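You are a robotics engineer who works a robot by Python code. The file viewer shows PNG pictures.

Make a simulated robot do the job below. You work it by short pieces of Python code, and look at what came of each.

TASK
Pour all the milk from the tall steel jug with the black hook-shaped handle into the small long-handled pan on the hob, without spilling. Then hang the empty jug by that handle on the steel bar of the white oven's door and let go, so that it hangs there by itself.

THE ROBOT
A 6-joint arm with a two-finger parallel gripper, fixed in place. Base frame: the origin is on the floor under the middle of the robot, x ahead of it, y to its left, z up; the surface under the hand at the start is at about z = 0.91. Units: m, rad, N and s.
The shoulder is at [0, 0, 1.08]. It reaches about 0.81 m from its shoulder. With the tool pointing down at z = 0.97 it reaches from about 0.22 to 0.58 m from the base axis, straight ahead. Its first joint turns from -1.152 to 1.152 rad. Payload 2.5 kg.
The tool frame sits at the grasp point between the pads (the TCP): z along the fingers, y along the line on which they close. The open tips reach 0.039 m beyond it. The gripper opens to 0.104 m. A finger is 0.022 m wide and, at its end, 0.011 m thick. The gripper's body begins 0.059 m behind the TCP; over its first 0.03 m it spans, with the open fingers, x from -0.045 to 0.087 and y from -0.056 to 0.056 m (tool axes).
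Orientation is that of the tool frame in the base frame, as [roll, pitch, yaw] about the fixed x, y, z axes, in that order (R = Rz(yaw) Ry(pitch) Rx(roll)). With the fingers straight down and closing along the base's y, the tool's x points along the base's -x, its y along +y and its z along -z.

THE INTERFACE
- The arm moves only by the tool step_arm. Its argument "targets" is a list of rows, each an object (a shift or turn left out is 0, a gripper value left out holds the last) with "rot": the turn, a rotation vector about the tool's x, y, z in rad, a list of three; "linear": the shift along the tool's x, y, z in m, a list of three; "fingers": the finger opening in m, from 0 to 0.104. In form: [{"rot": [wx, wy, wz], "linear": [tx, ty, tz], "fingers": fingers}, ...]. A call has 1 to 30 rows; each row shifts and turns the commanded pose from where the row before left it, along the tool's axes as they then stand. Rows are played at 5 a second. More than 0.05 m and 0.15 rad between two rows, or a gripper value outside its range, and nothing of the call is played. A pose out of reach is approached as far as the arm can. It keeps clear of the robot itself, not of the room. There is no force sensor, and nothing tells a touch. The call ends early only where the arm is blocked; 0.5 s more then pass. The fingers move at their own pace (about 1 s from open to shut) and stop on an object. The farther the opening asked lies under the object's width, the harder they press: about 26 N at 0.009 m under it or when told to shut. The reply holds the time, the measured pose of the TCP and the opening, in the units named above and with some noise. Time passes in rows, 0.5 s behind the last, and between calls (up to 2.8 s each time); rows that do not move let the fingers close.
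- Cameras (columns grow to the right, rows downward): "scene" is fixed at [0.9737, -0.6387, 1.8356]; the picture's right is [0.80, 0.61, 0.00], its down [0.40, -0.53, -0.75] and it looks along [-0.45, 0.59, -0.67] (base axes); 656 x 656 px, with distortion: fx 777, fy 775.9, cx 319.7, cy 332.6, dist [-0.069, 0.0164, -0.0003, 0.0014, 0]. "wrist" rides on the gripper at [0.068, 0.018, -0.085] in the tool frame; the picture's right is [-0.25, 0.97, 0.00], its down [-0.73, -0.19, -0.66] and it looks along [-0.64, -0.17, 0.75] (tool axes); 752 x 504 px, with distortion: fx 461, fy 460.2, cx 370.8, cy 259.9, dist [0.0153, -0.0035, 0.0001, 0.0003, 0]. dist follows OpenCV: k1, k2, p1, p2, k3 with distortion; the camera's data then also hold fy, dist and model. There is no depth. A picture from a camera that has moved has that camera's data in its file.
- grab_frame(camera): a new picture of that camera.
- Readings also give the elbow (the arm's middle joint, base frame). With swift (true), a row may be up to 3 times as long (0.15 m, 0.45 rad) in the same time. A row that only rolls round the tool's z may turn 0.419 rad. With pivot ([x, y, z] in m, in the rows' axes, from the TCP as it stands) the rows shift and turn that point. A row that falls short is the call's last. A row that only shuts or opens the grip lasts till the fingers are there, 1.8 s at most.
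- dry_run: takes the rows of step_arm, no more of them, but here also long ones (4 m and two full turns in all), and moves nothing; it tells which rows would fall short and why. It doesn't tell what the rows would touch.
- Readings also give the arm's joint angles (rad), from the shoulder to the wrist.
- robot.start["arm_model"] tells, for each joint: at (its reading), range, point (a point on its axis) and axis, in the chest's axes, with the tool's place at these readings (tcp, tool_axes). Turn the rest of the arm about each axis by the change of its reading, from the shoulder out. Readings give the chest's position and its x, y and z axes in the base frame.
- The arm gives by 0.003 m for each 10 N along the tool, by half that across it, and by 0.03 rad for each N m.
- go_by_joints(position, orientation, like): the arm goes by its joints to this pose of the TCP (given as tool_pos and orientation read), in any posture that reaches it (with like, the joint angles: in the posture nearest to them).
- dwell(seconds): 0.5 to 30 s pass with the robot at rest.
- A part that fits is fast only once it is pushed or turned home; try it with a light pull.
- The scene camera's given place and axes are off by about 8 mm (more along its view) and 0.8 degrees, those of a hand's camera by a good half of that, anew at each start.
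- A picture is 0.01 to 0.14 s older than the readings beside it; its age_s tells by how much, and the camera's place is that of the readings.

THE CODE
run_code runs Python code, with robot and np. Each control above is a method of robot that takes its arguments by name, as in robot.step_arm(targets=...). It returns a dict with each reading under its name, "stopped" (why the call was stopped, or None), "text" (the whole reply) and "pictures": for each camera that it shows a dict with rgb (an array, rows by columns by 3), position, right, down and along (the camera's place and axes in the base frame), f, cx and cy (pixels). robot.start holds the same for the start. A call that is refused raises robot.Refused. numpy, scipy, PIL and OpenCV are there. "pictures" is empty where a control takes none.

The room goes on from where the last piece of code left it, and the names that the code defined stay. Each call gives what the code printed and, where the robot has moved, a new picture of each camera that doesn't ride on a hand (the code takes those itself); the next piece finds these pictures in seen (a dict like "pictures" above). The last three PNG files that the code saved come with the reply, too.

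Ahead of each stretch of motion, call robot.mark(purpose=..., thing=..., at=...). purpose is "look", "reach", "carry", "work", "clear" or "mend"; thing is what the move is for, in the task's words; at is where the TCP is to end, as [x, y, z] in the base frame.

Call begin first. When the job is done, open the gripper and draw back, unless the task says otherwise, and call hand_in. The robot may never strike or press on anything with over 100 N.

Request:
begin()

```text
The code runs in /workdir/runs/start0.
time_s: 0.0
tool_pos: [0.3396, 0.1042, 1.2575]
orientation: [3.14, 0.0, 3.139]
opening: 0.1038
joint angles: [-0.297, 0.204, 0.0, 1.211, -0.74, 2.142, -0.443]
elbow: [0.0885, 0.0282, 1.3961]
chest position: [0.0007, -0.0003, 1.08]
chest axes: [[1.0, 0.0002, 0.0], [-0.0002, 1.0, 0.0], [0.0, 0.0, 1.0]]
at 0 s; pictures: scene
```

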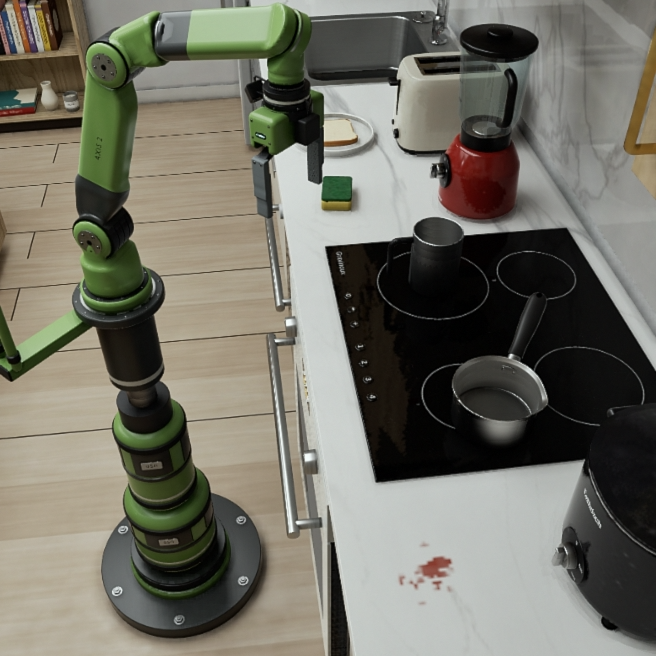

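```python
from PIL import Image
import cv2, json
print({k:(v if k!='pictures' else list(v.keys())) for k,v in robot.start.items()})
s=robot.grab_frame(camera='scene'); w=robot.grab_frame(camera='wrist')
print(s.keys())
for r in (s,w):
  for k,p in r['pictures'].items():
    print(k,{a:b for a,b in p.items() if a!='rgb'})
S0=s['pictures']['scene']; W0=w['pictures']['wrist']
Image.fromarray(S0['rgb']).resize((1312,1312),Image.LANCZOS).save('s0.png')
Image.fromarray(W0['rgb']).resize((1504,1008),Image.LANCZOS).save('w0.png')
print(dir(robot))
```

```text
{'stopped': None, 'text': 'time_s: 0.0\ntool_pos: [0.3396, 0.1042, 1.2575]\norientation: [3.14, 0.0, 3.139]\nopening: 0.1038\njoint angles: [-0.297, 0.204, 0.0, 1.211, -0.74, 2.142, -0.443]\nelbow: [0.0885, 0.0282, 1.3961]\nchest position: [0.0007, -0.0003, 1.08]\nchest axes: [[1.0, 0.0002, 0.0], [-0.0002, 1.0, 0.0], [0.0, 0.0, 1.0]]', 'time_s': 0.0, 'tool_pos': [0.3396, 0.1042, 1.2575], 'orientation': [3.14, 0.0, 3.139], 'opening': 0.1038, 'joint angles': [-0.297, 0.204, 0.0, 1.211, -0.74, 2.142, -0.443], 'elbow': [0.0885, 0.0282, 1.3961], 'chest position': [0.0007, -0.0003, 1.08], 'chest axes': [[1.0, 0.0002, 0.0], [-0.0002, 1.0, 0.0], [0.0, 0.0, 1.0]], 'pictures': ['scene', 'wrist'], 'arm_model': {'at': [-0.29688, 0.20333, 0.0, 1.21039, -0.73967, 2.14187, -0.44314], 'range': [[-1.11701, 1.11701], [-1.46608, 2.05949], [0.0, 0.0], [0.03491, 2.56563], [-2.86234, 2.86234], [-2.86234, 2.86234], [-3.00197, 3.00197]], 'point': [[0.0, 0.0, -0.115], [0.0, 0.0, 0.0], [0.0191, 0.0058, 0.097], [0.0894, 0.0273, 0.3177], [0.1669, 0.051, 0.3582], [0.3403, 0.1041, 0.3869], [0.3403, 0.1042, 0.3229]], 'axis': [[0.0, 0.0, -1.0], [-0.2925, 0.9563, 0.0], [0.0, 0.0, 0.0], [-0.2925, 0.9563, 0.0], [0.9445, 0.2889, 0.1563], [0.3726, 0.7828, -0.4983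], [0.0007, 0.002, -1.0]], 'slides': [False, False, False, False, False, False, False], 'tcp': [0.3404, 0.1045, 0.1784], 'tool_axes': [[-1.0, 0.0013, -0.0007], [0.0013, 1.0, 0.002], [0.0007, 0.002, -1.0]]}}
dict_keys(['stopped', 'text', 'taken', 'pictures'])
scene {'position': array([ 0.9737, -0.6387,  1.8356]), 'right': array([0.7954, 0.6061, 0.    ]), 'down': array([ 0.4042, -0.5304, -0.7452]), 'along': array([-0.4517,  0.5927, -0.6669]), 'f': 777.0, 'cx': 319.7, 'cy': 332.6, 'fy': 775.9, 'dist': array([-0.069 ,  0.0164, -0.0003,  0.0014,  0.    ]), 'model': 'radial', 'age_s': 0.046}
wrist {'position': array([0.2706, 0.1227, 1.3435]), 'right': array([0.2543, 0.9671, 0.0014]), 'down': array([ 0.7289, -0.1927,  0.6569]), 'along': array([ 0.6357, -0.166 , -0.7539]), 'f': 461.0, 'cx': 370.8, 'cy': 259.9, 'fy': 460.2, 'dist': array([ 0.0153, -0.0035,  0.0001,  0.0003,  0.    ]), 'model': 'radial', 'age_s': 0.042}
['Refused', '__class__', '__delattr__', '__dict__', '__dir__', '__doc__', '__eq__', '__firstlineno__', '__format__', '__ge__', '__getattr__', '__getattribute__', '__getstate__', '__gt__', '__hash__', '__init__', '__init_subclass__', '__le__', '__lt__', '__module__', '__ne__', '__new__', '__reduce__', '__reduce_ex__', '__repr__', '__setattr__', '__sizeof__', '__static_attributes__', '__str__', '__subclasshook__', '__weakref__', '_answer', '_n', 'start']
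at 0 s; pictures: s0.png, w0.png
```

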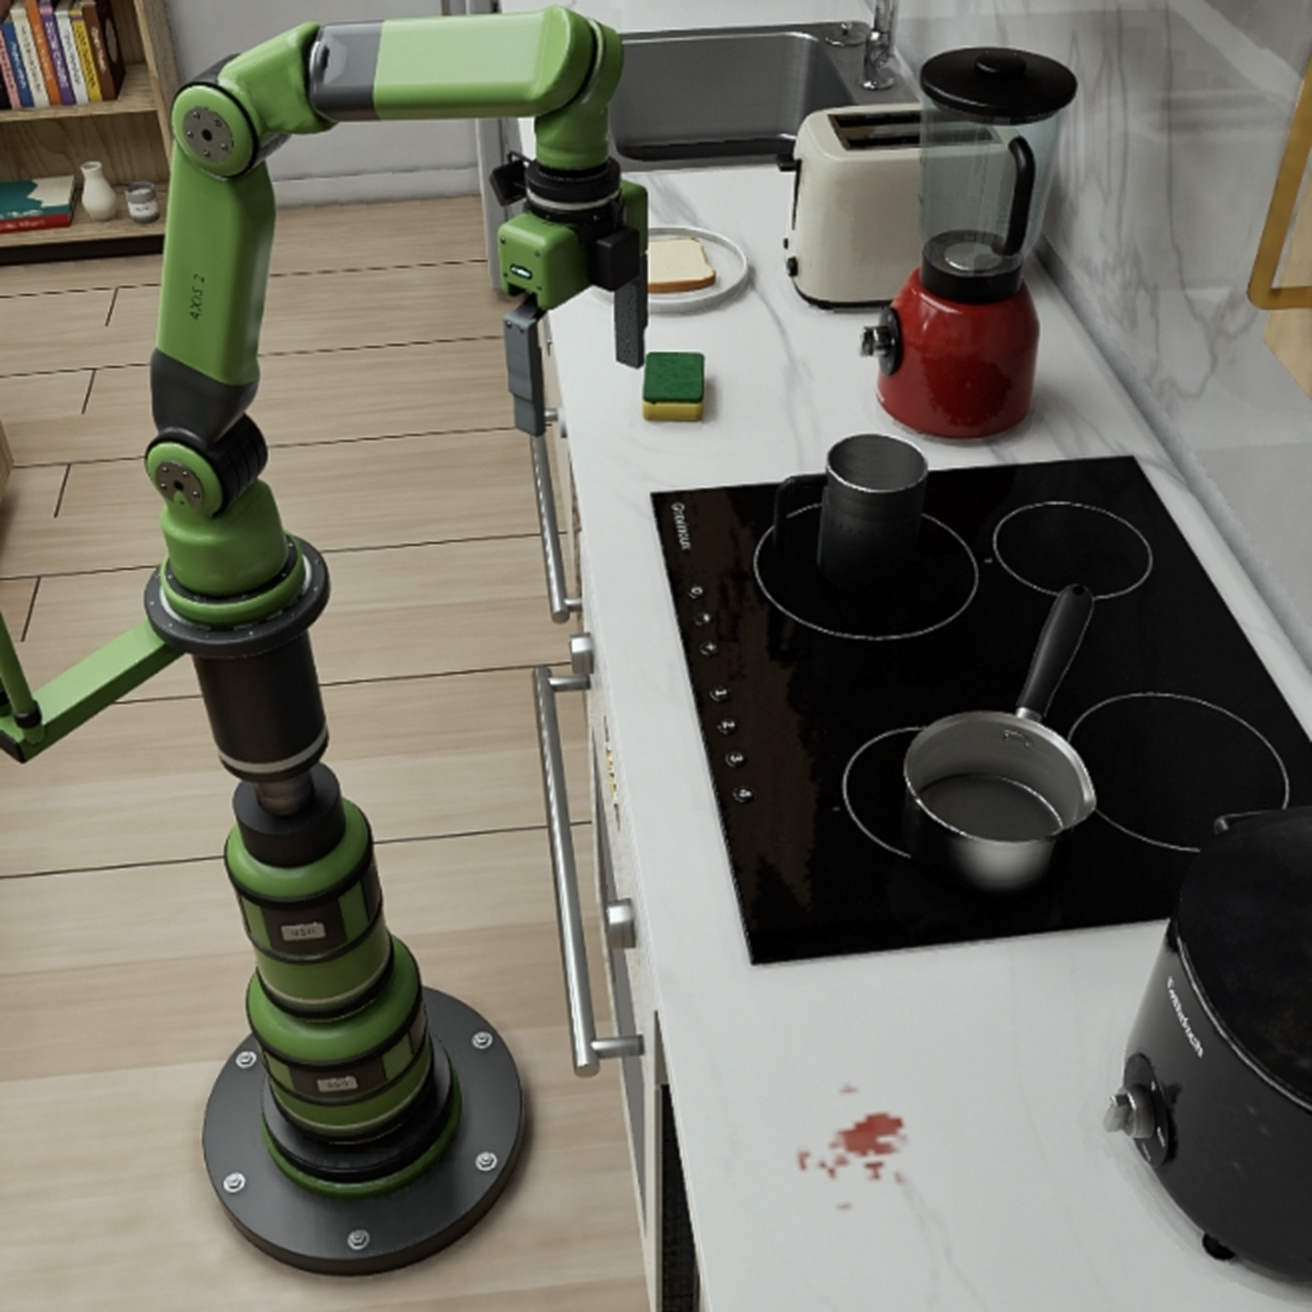

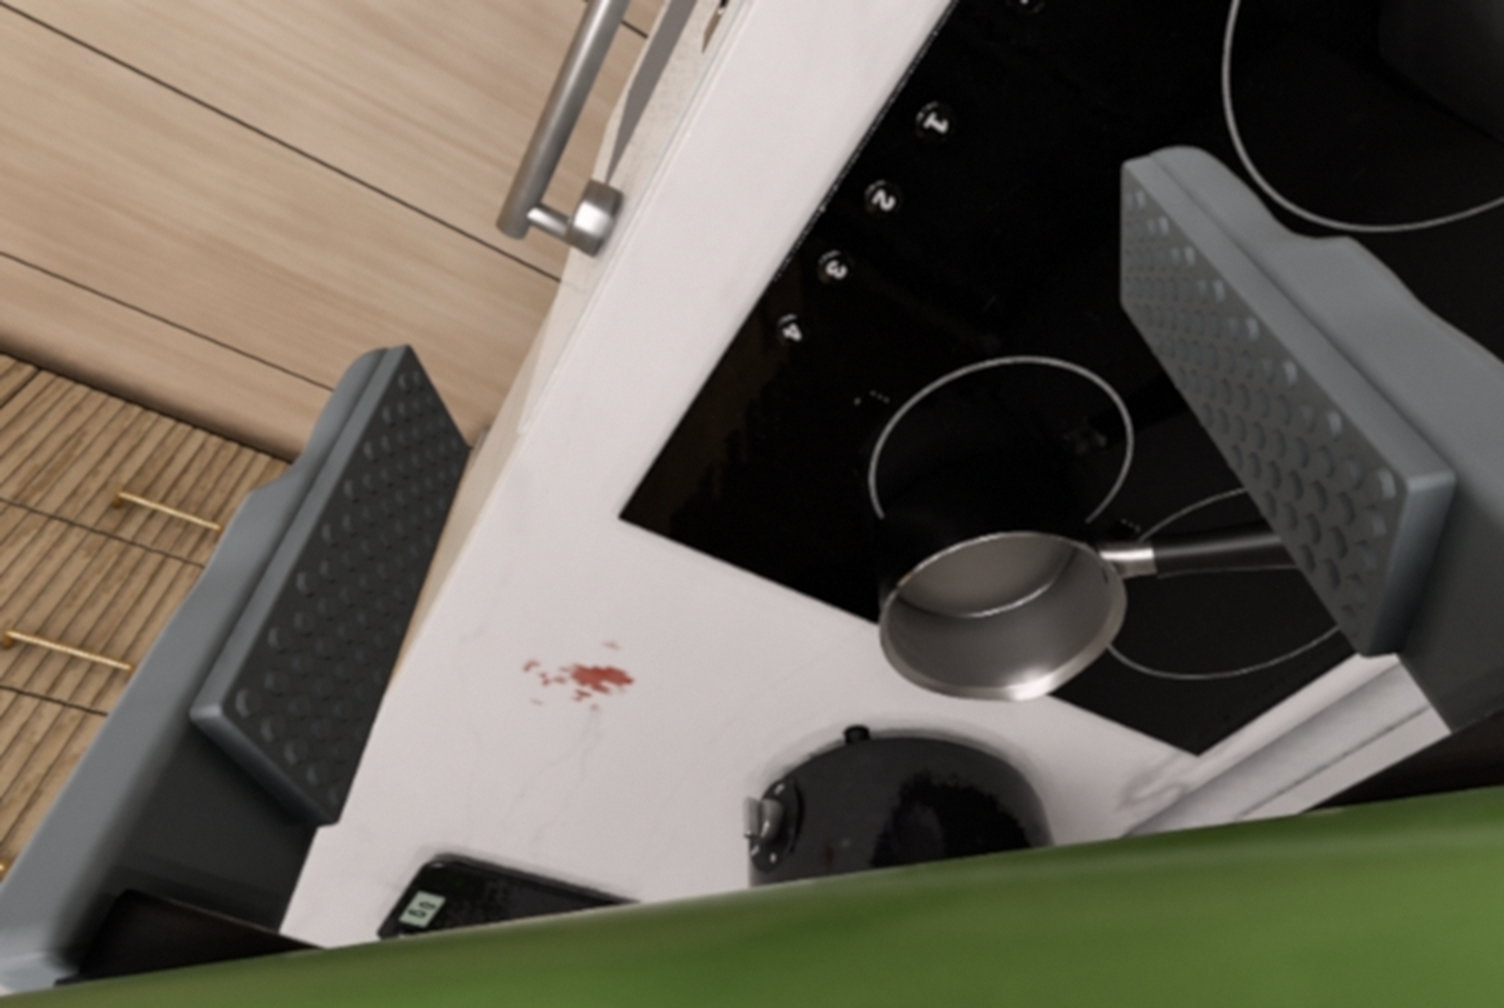

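```python
from scipy.spatial.transform import Rotation as Rot
from scipy.optimize import least_squares
np.set_printoptions(precision=4,suppress=True)
def KD(c): return np.array([[c['f'],0,c['cx']],[0,c['fy'],c['cy']],[0,0,1.]]),np.array(c['dist'],float)
def Rc(c): return np.array([c['right'],c['down'],c['along']],float)
def ray(c,u,v):
    K,D=KD(c); x=cv2.undistortPoints(np.array([[[u,v]]],float),K,D)[0,0]
    d=Rc(c).T@np.array([x[0],x[1],1]); return d/np.linalg.norm(d)
def onz(c,u,v,z):
    d=ray(c,u,v); p=np.array(c['position']); return p+d*(z-p[2])/d[2]
def proj(c,P):
    P=np.atleast_2d(P).astype(float); K,D=KD(c)
    X=(P-np.array(c['position']))@Rc(c).T
    return cv2.projectPoints(X,np.zeros(3),np.zeros(3),K,D)[0][:,0]
def tri(obs):
    A=np.zeros((3,3));b=np.zeros(3)
    for c,u,v in obs:
        d=ray(c,u,v);M=np.eye(3)-np.outer(d,d);A+=M;b+=M@np.array(c['position'])
    P=np.linalg.solve(A,b)
    return P,[np.round(proj(c,P)[0]-[u,v],1) for c,u,v in obs]
def crop(c,x0,y0,x1,y1,k,name,gamma=1,pts=None,grid=True):
    im=(255*(c['rgb'][y0:y1,x0:x1]/255.)**gamma).astype(np.uint8)
    im=cv2.resize(im,None,fx=k,fy=k,interpolation=cv2.INTER_CUBIC)
    if grid:
        st=10 if k>=6 else 20
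        for x in range((x0//st+1)*st,x1,st):
            X=int((x-x0+.5)*k);cv2.line(im,(X,0),(X,8),(255,255,0),1);cv2.putText(im,str(x),(X-12,20),0,.38,(255,255,0),1)
        for y in range((y0//st+1)*st,y1,st):
            Y=int((y-y0+.5)*k);cv2.line(im,(0,Y),(8,Y),(255,255,0),1);cv2.putText(im,str(y),(10,Y+4),0,.38,(255,255,0),1)
    if pts is not None:
        for p in pts: cv2.circle(im,(int((p[0]-x0+.5)*k),int((p[1]-y0+.5)*k)),1,(255,0,0),-1)
    Image.fromarray(im).save(name)
def avg(cam,n=6):
    fr=[robot.grab_frame(camera=cam)['pictures'][cam] for i in range(n)]
    c=dict(fr[0]); c['rgb']=np.mean([f['rgb'] for f in fr],0)
    for k in ('position','right','down','along'): c[k]=np.mean([f[k] for f in fr],0)
    return c
S0=avg('scene',10);W0=avg('wrist',10)
crop(S0,370,200,490,320,9,'a.png',.5)
crop(S0,240,290,360,560,5,'b.png',.8)
crop(S0,420,280,580,460,7,'c.png',.6)
for p in [(326,246),(567,228),(376,482)]: print(onz(S0,*p,.91))
```

```text
[0.196 0.403 0.91 ]
[0.5619 0.7665 0.91  ]
[ 0.6131 -0.0288  0.91  ]
at 0 s; pictures: a.png, b.png, c.png
```

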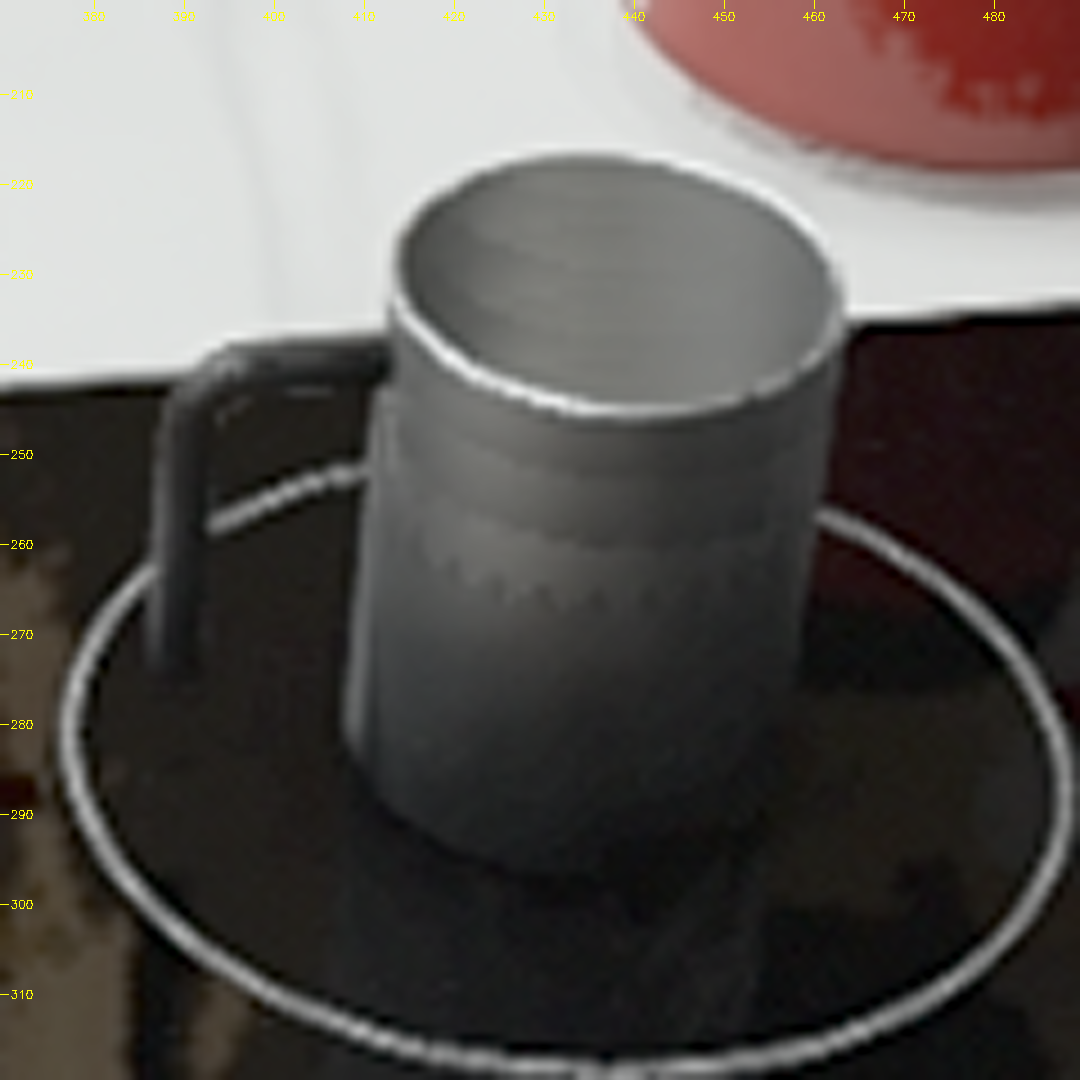

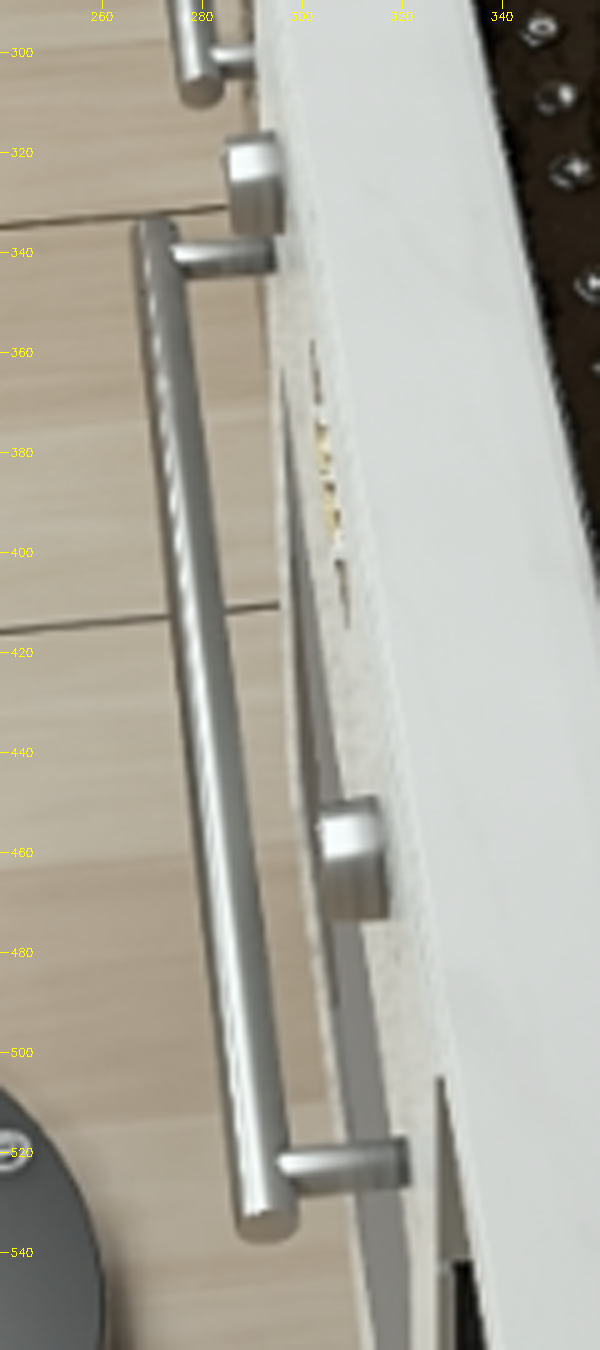

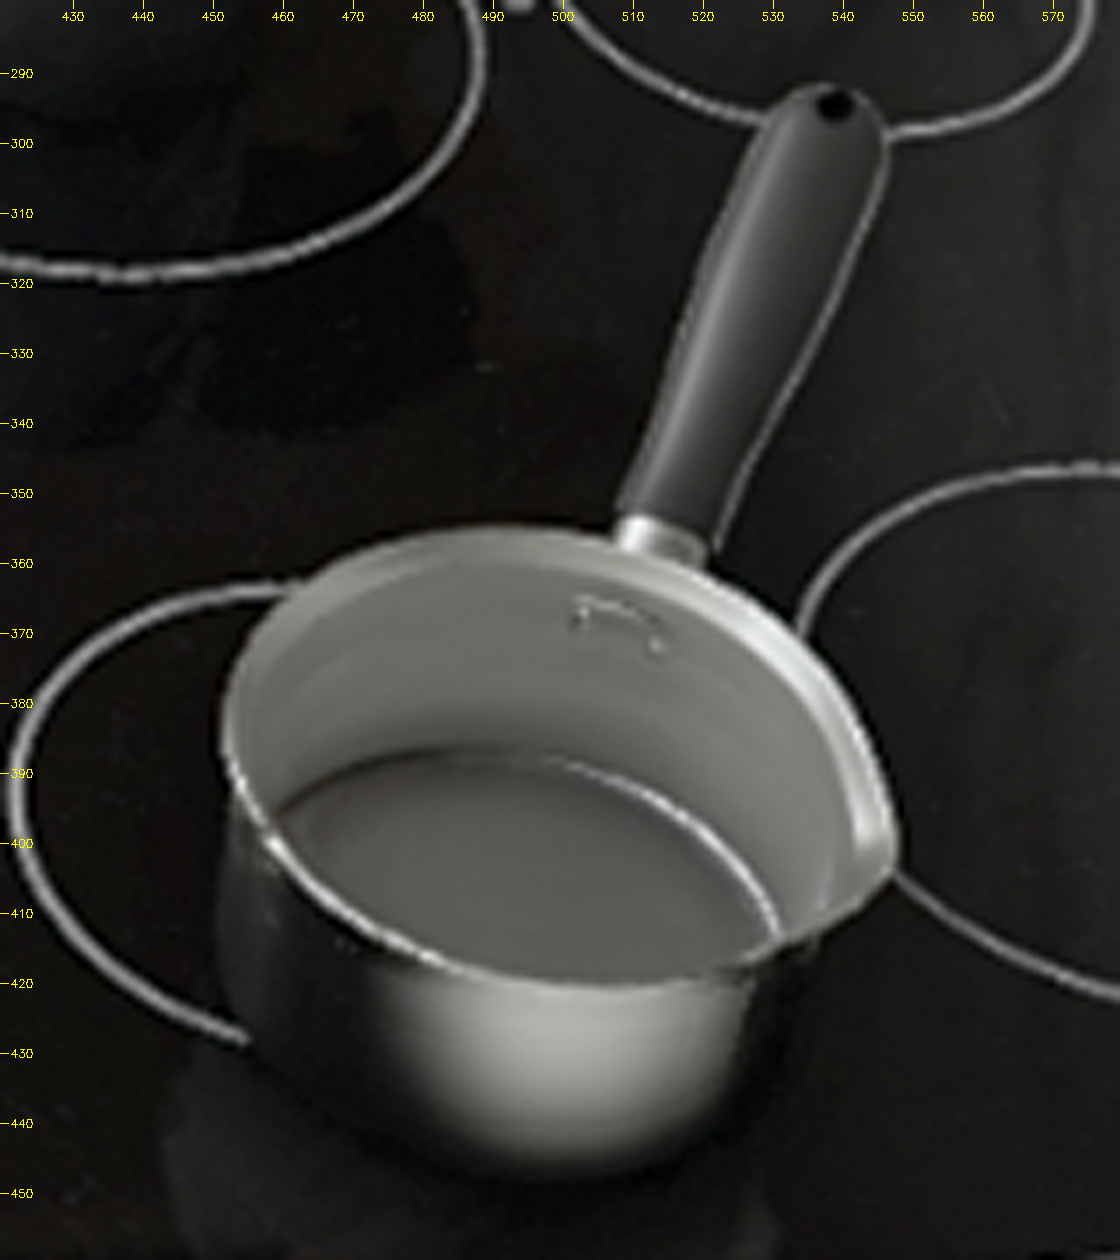

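```python
crop(W0,220,0,380,150,7,'a.png',.8)
crop(W0,360,0,520,200,6,'b.png',.7)
crop(W0,420,160,660,390,5,'c.png',.6)
```

```text
at 0 s; pictures: a.png, b.png, c.png
```

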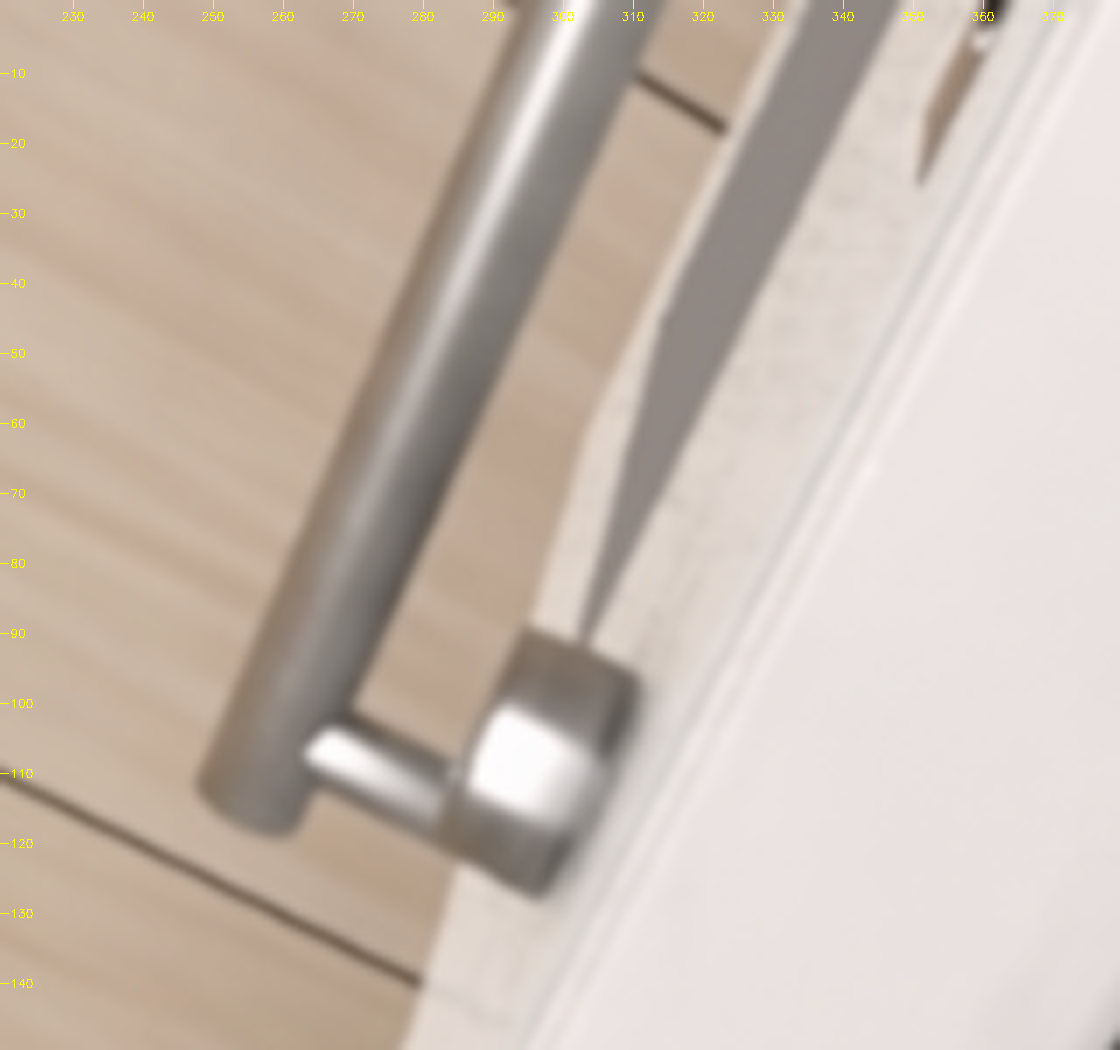

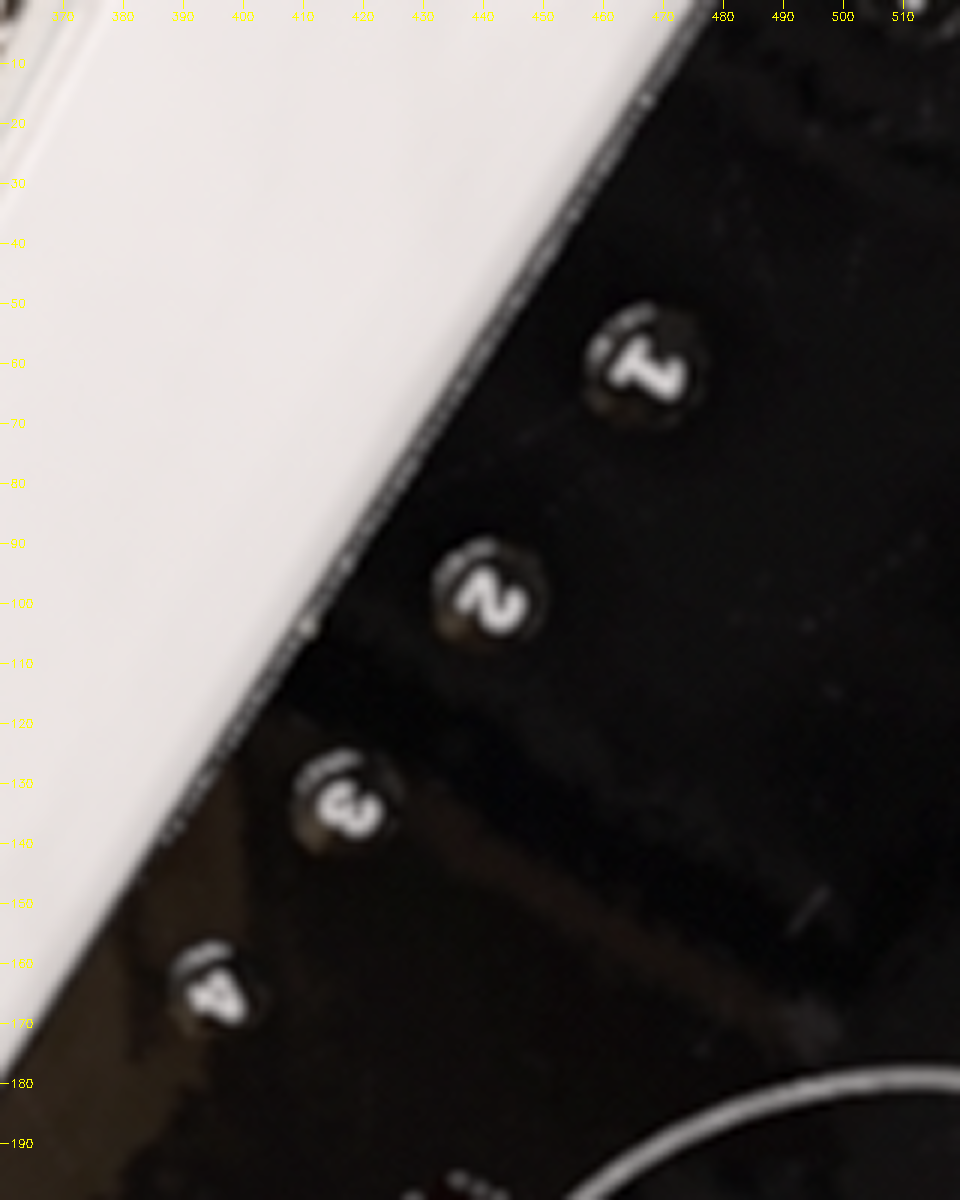

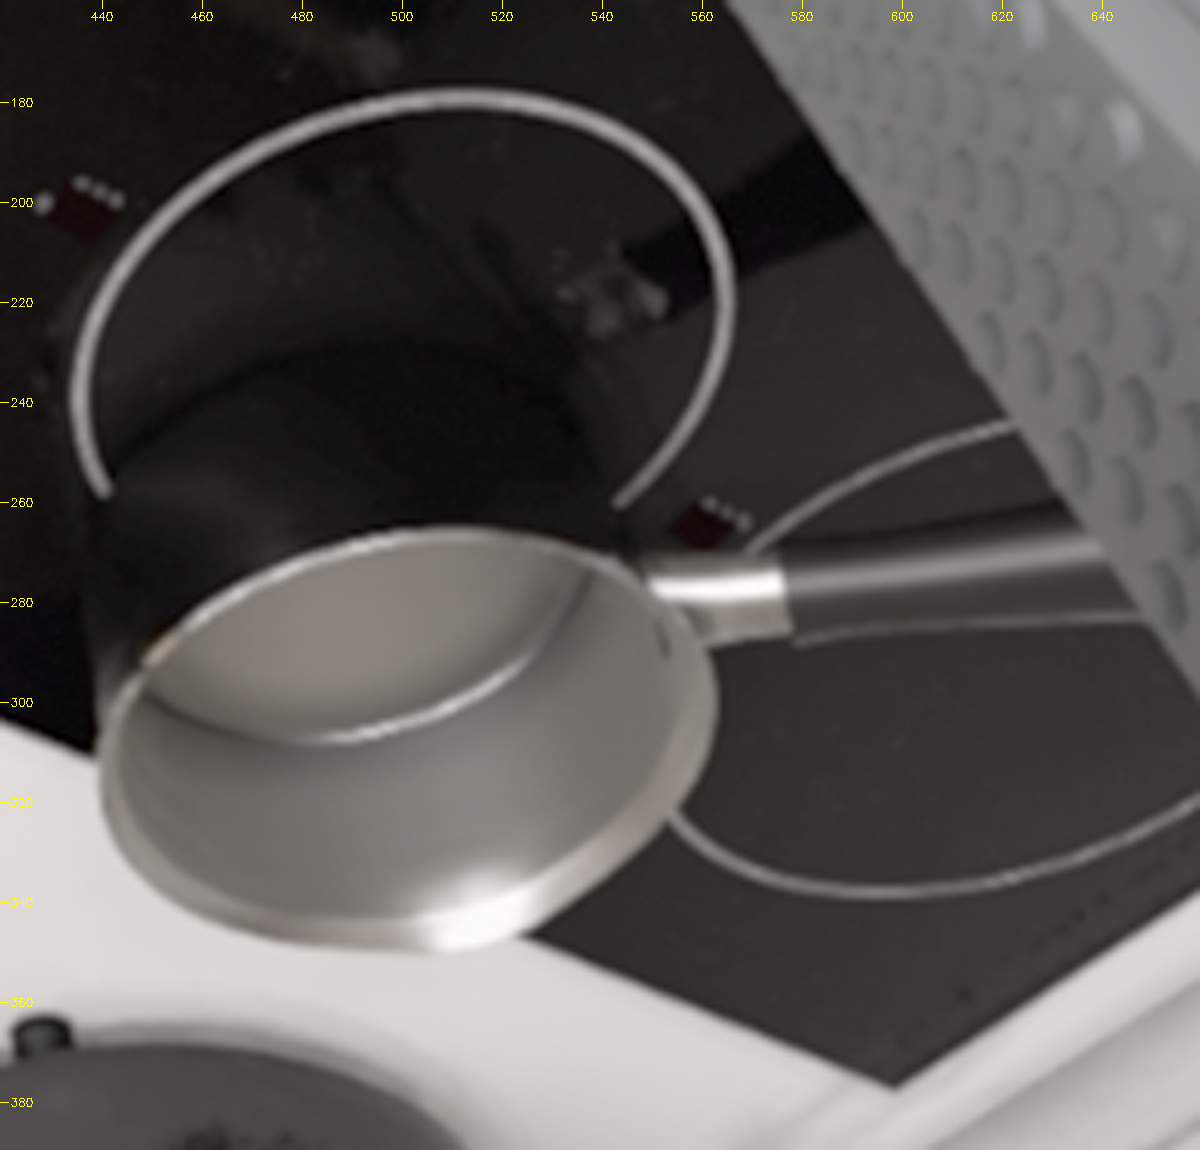

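```python
crop(S0,320,330,440,500,7,'a.png',.7)
crop(W0,230,220,390,380,7,'b.png',1)
crop(S0,370,520,480,620,8,'c.png',1)
```

```text
at 0 s; pictures: a.png, b.png, c.png
```

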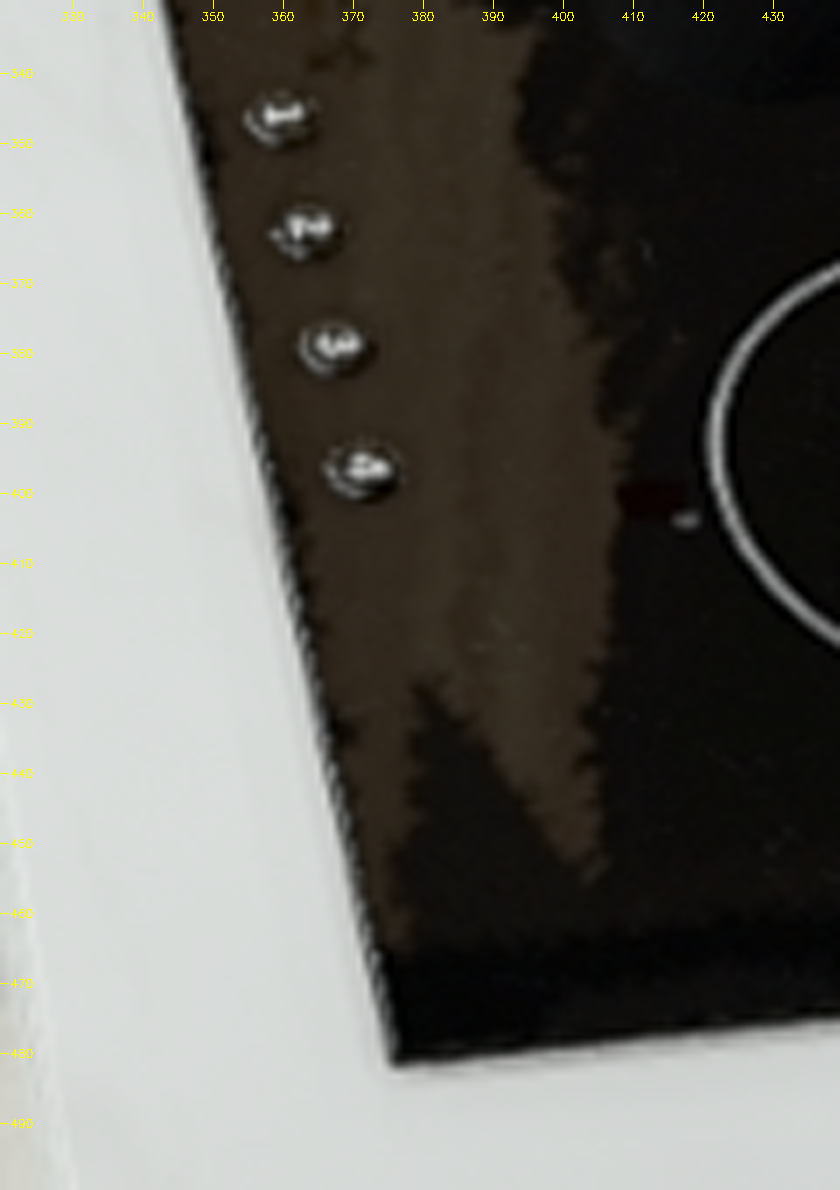

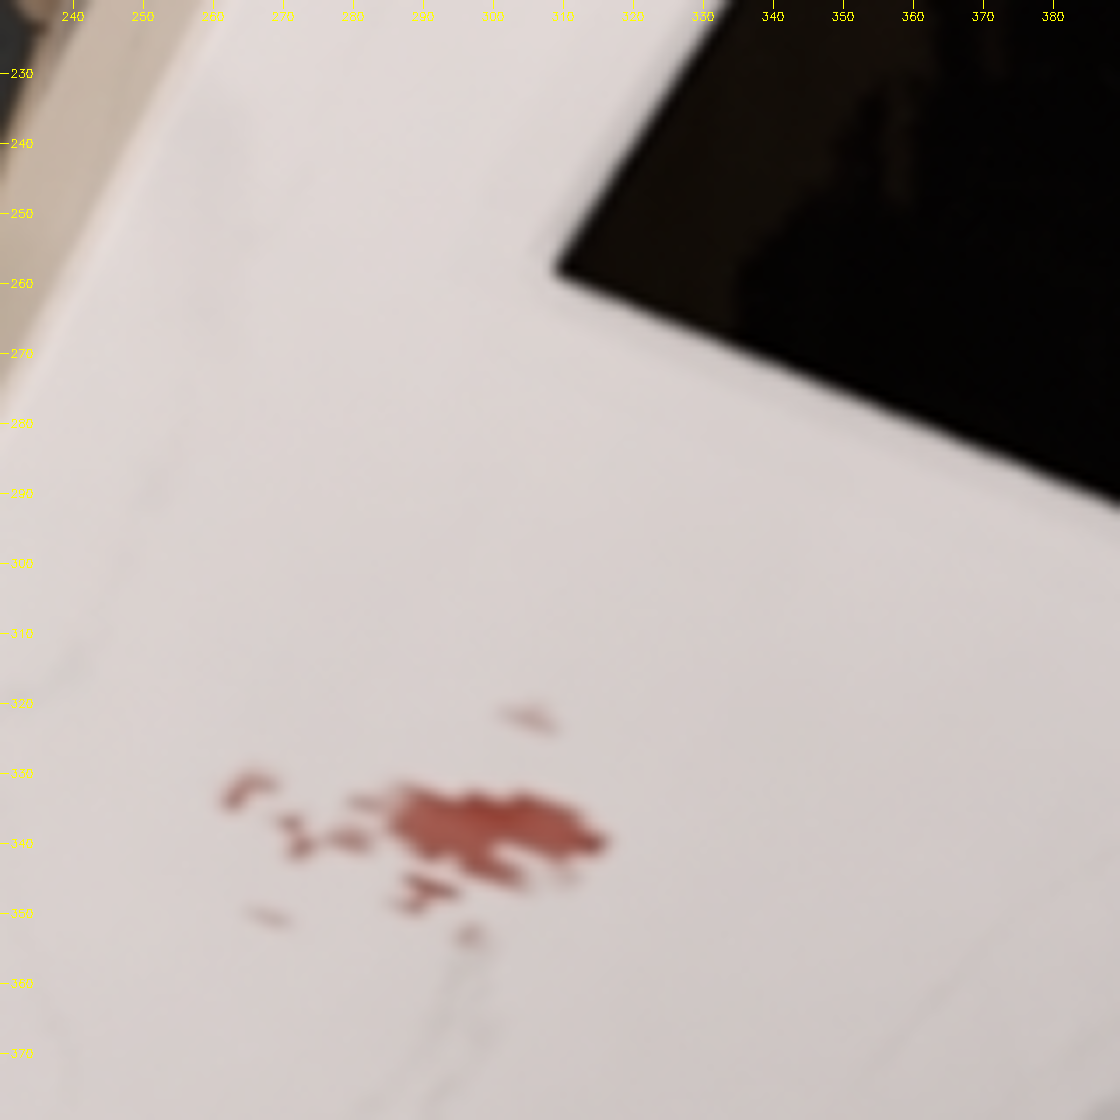

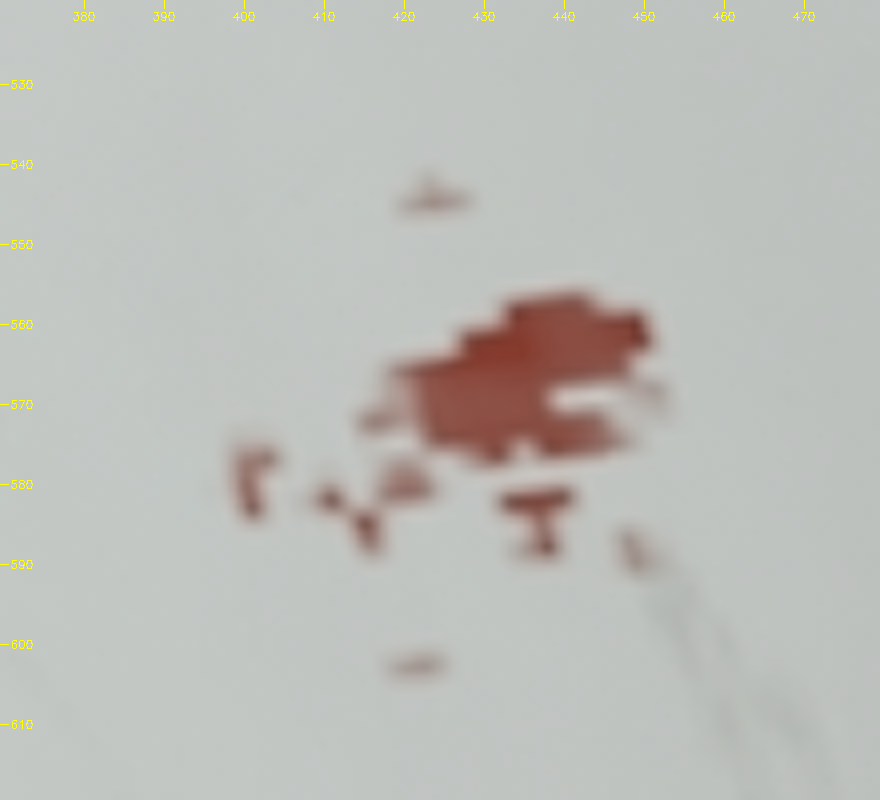

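```python
M={'k1':((360,345.8),(467.5,61.3)),'k2':((363.8,362),(441.3,99.7)),'k3':((367.8,378.7),(417.8,134.2)),'k4':((372,396.2),(395.8,165.3)),
'dot':((417.5,403.8),(428.2,200.2)),'corner':((375.5,482),(308.3,258.2)),'st1':((423.7,544.6),(305.3,322.2)),'st2':((421.7,602.7),(268,350.6)),'st3':((448.8,588.6),(296.6,353.2)),
'barend':((293,535),(255.3,113.5)),'knob':((304.5,463),(289.5,105.5))}
for k,(a,b) in M.items(): print(k,*tri([(S0,*a),(W0,*b)]))
for p in [(326,246),(567,228),(375.5,482)]: print(onz(S0,*p,.915))
print(onz(W0,599,377,.915))
crop(S0,230,40,350,230,6,'a.png',.7)
crop(S0,80,470,290,650,5,'b.png',.7)
crop(S0,0,0,656,656,2,'c.png',.6)
```

```text
k1 [0.4287 0.1775 0.9241] [array([-4.7,  1.9]), array([8.5, 5.1])]
k2 [0.4568 0.1495 0.9236] [array([-4.6,  1.8]), array([7.6, 4.5])]
k3 [0.4848 0.1216 0.9234] [array([-4.4,  1.7]), array([6.8, 4.1])]
k4 [0.5128 0.0932 0.9234] [array([-4.5,  1.7]), array([6.5, 3.8])]
dot [0.5746 0.1225 0.9156] [array([-8.1,  3.8]), array([11. ,  6.6])]
corner [ 0.6122 -0.04    0.9181] [array([-4.1,  1.2]), array([4.5, 2.5])]
st1 [ 0.7244 -0.086   0.9157] [array([-3.7,  1.3]), array([3.4, 1.9])]
st2 [ 0.7687 -0.1612  0.9164] [array([-3.5,  1.1]), array([2.8, 1.5])]
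st3 [ 0.7863 -0.1228  0.9159] [array([-3.5,  1.3]), array([2.8, 1.6])]
barend [ 0.4917 -0.0915  0.7347] [array([-4.6,  0.4]), array([5.1, 3. ])]
knob [ 0.4601 -0.0172  0.8255] [array([-4.1,  0.5]), array([5.4, 3.2])]
[0.2002 0.3973 0.915 ]
[0.5641 0.7589 0.915 ]
[ 0.6144 -0.0325  0.915 ]
[0.961  0.3137 0.915 ]
at 0 s; pictures: a.png, b.png, c.png
```

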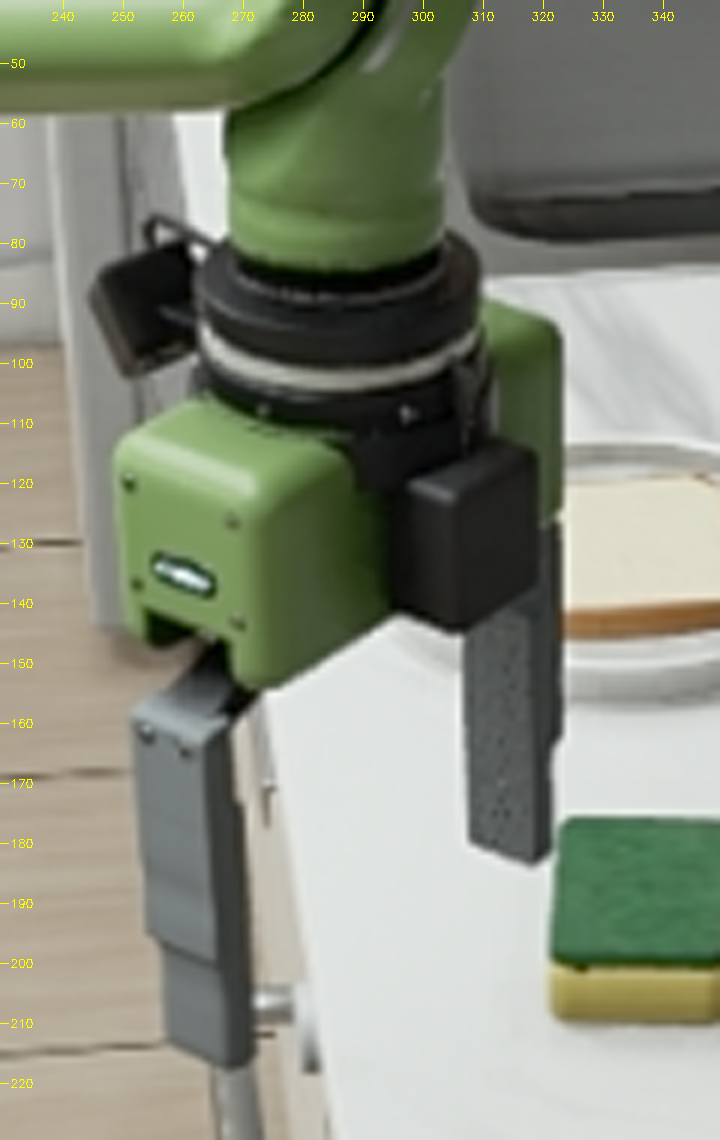

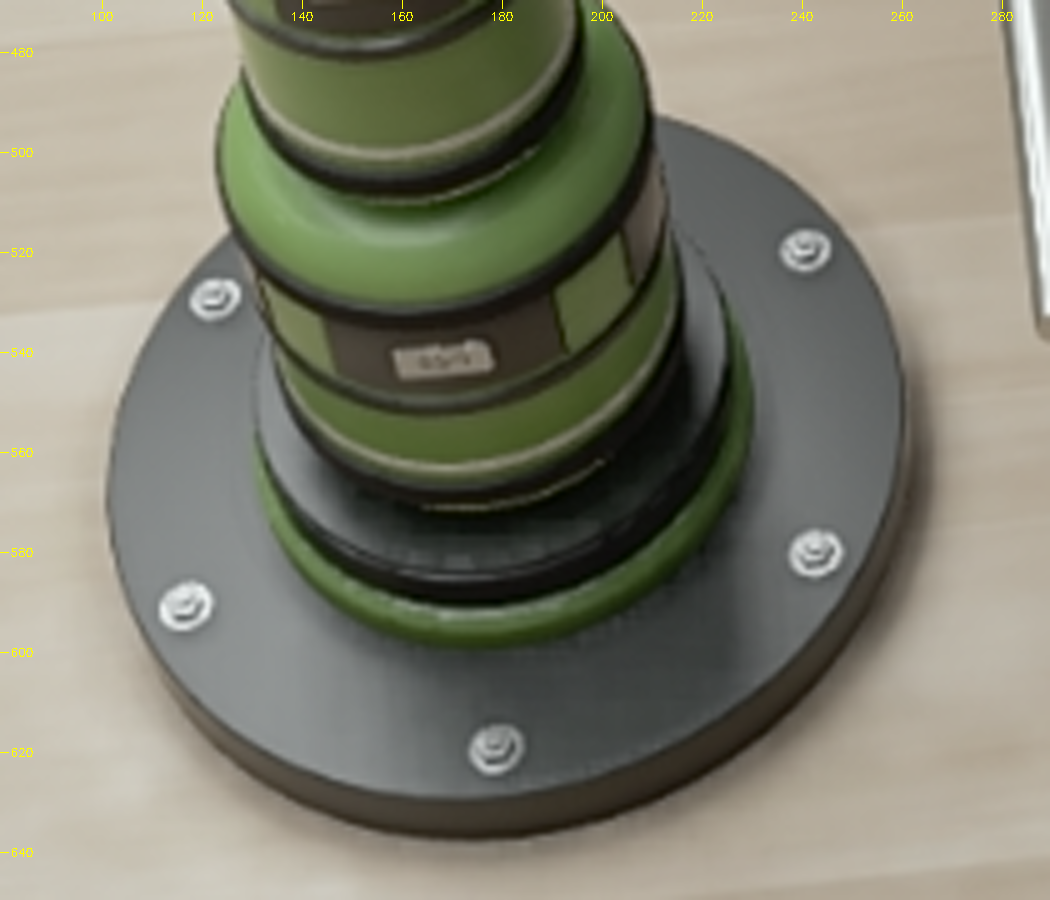

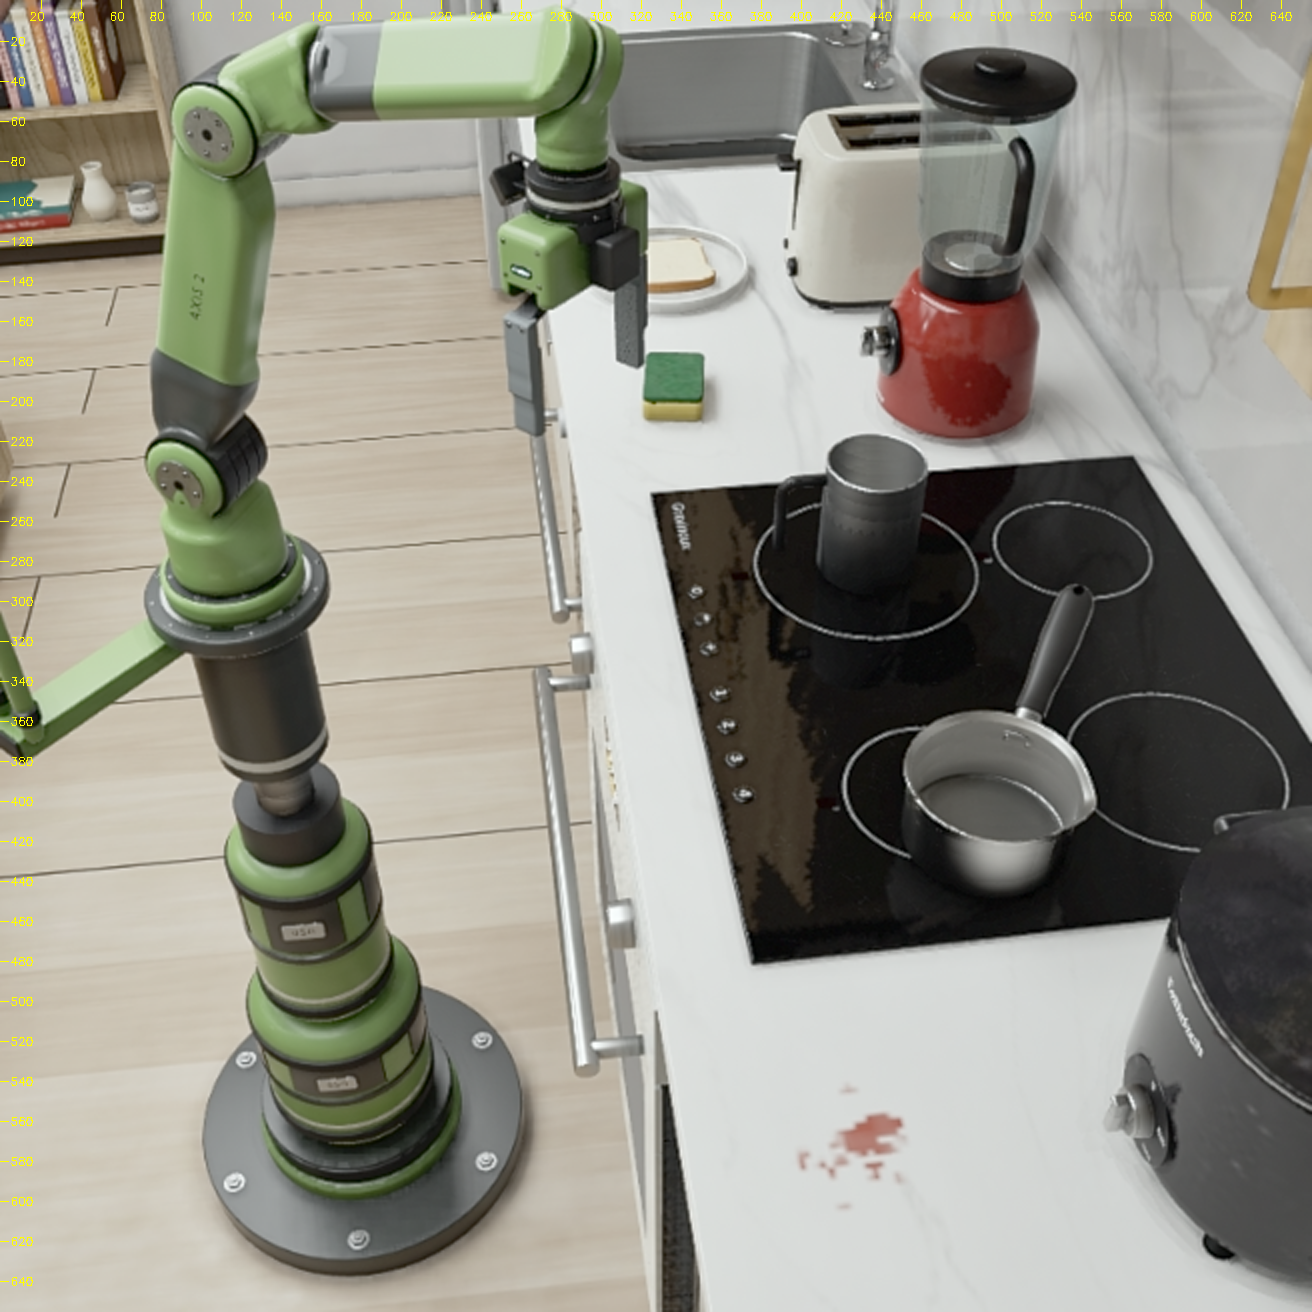

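```python
def pose(r): return np.array(r['tool_pos'],float),Rot.from_euler('xyz',r['orientation']).as_matrix()
am=robot.start['arm_model']
p0,R0=pose(robot.start)
tips=np.array([[sx*.011,sy*.0519,.039] for sy in(-1,1) for sx in(1,-1)])
print(proj(W0,p0+tips@R0.T)); print(proj(S0,p0+tips@R0.T))
print(R0.T@(W0['position']-p0), Rc(W0)@R0)
crop(W0,80,150,260,430,4,'a.png',.7,proj(W0,p0+tips@R0.T))
crop(W0,540,50,750,360,4,'b.png',.7,proj(W0,p0+tips@R0.T))
crop(S0,245,150,335,230,12,'c.png',.7,proj(S0,p0+tips@R0.T))
print(proj(S0,[[0,0,0],[0,0,.03],[0,0,1.08],[0.0894, 0.0273, 1.3977]]))
for p in [(122.7,529.2),(116.8,590.7),(178.8,619.2),(242.7,580),(240.7,519.5)]: print(onz(S0,*p,.03))
```

```text
[[197.8029 174.4781]
 [229.7143 229.3528]
 [544.0812  90.1348]
 [544.8688 160.398 ]]
[[253.9903 216.091 ]
 [265.6522 221.2661]
 [299.1258 185.8948]
 [310.5733 190.5393]]
[ 0.069   0.0185 -0.086 ] [[-0.2518  0.9678  0.0001]
 [-0.7294 -0.1898 -0.6572]
 [-0.6361 -0.1656  0.7536]]
[[173.9007 571.6813]
 [172.4122 565.6171]
 [ 93.924  234.0123]
 [108.4838  61.7856]]
[-0.1886 -0.0035  0.03  ]
[-0.061  -0.1404  0.03  ]
[ 0.1207 -0.0985  0.03  ]
[0.1743 0.0814 0.03  ]
[0.0464 0.2185 0.03  ]
at 0 s; pictures: a.png, b.png, c.png
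```

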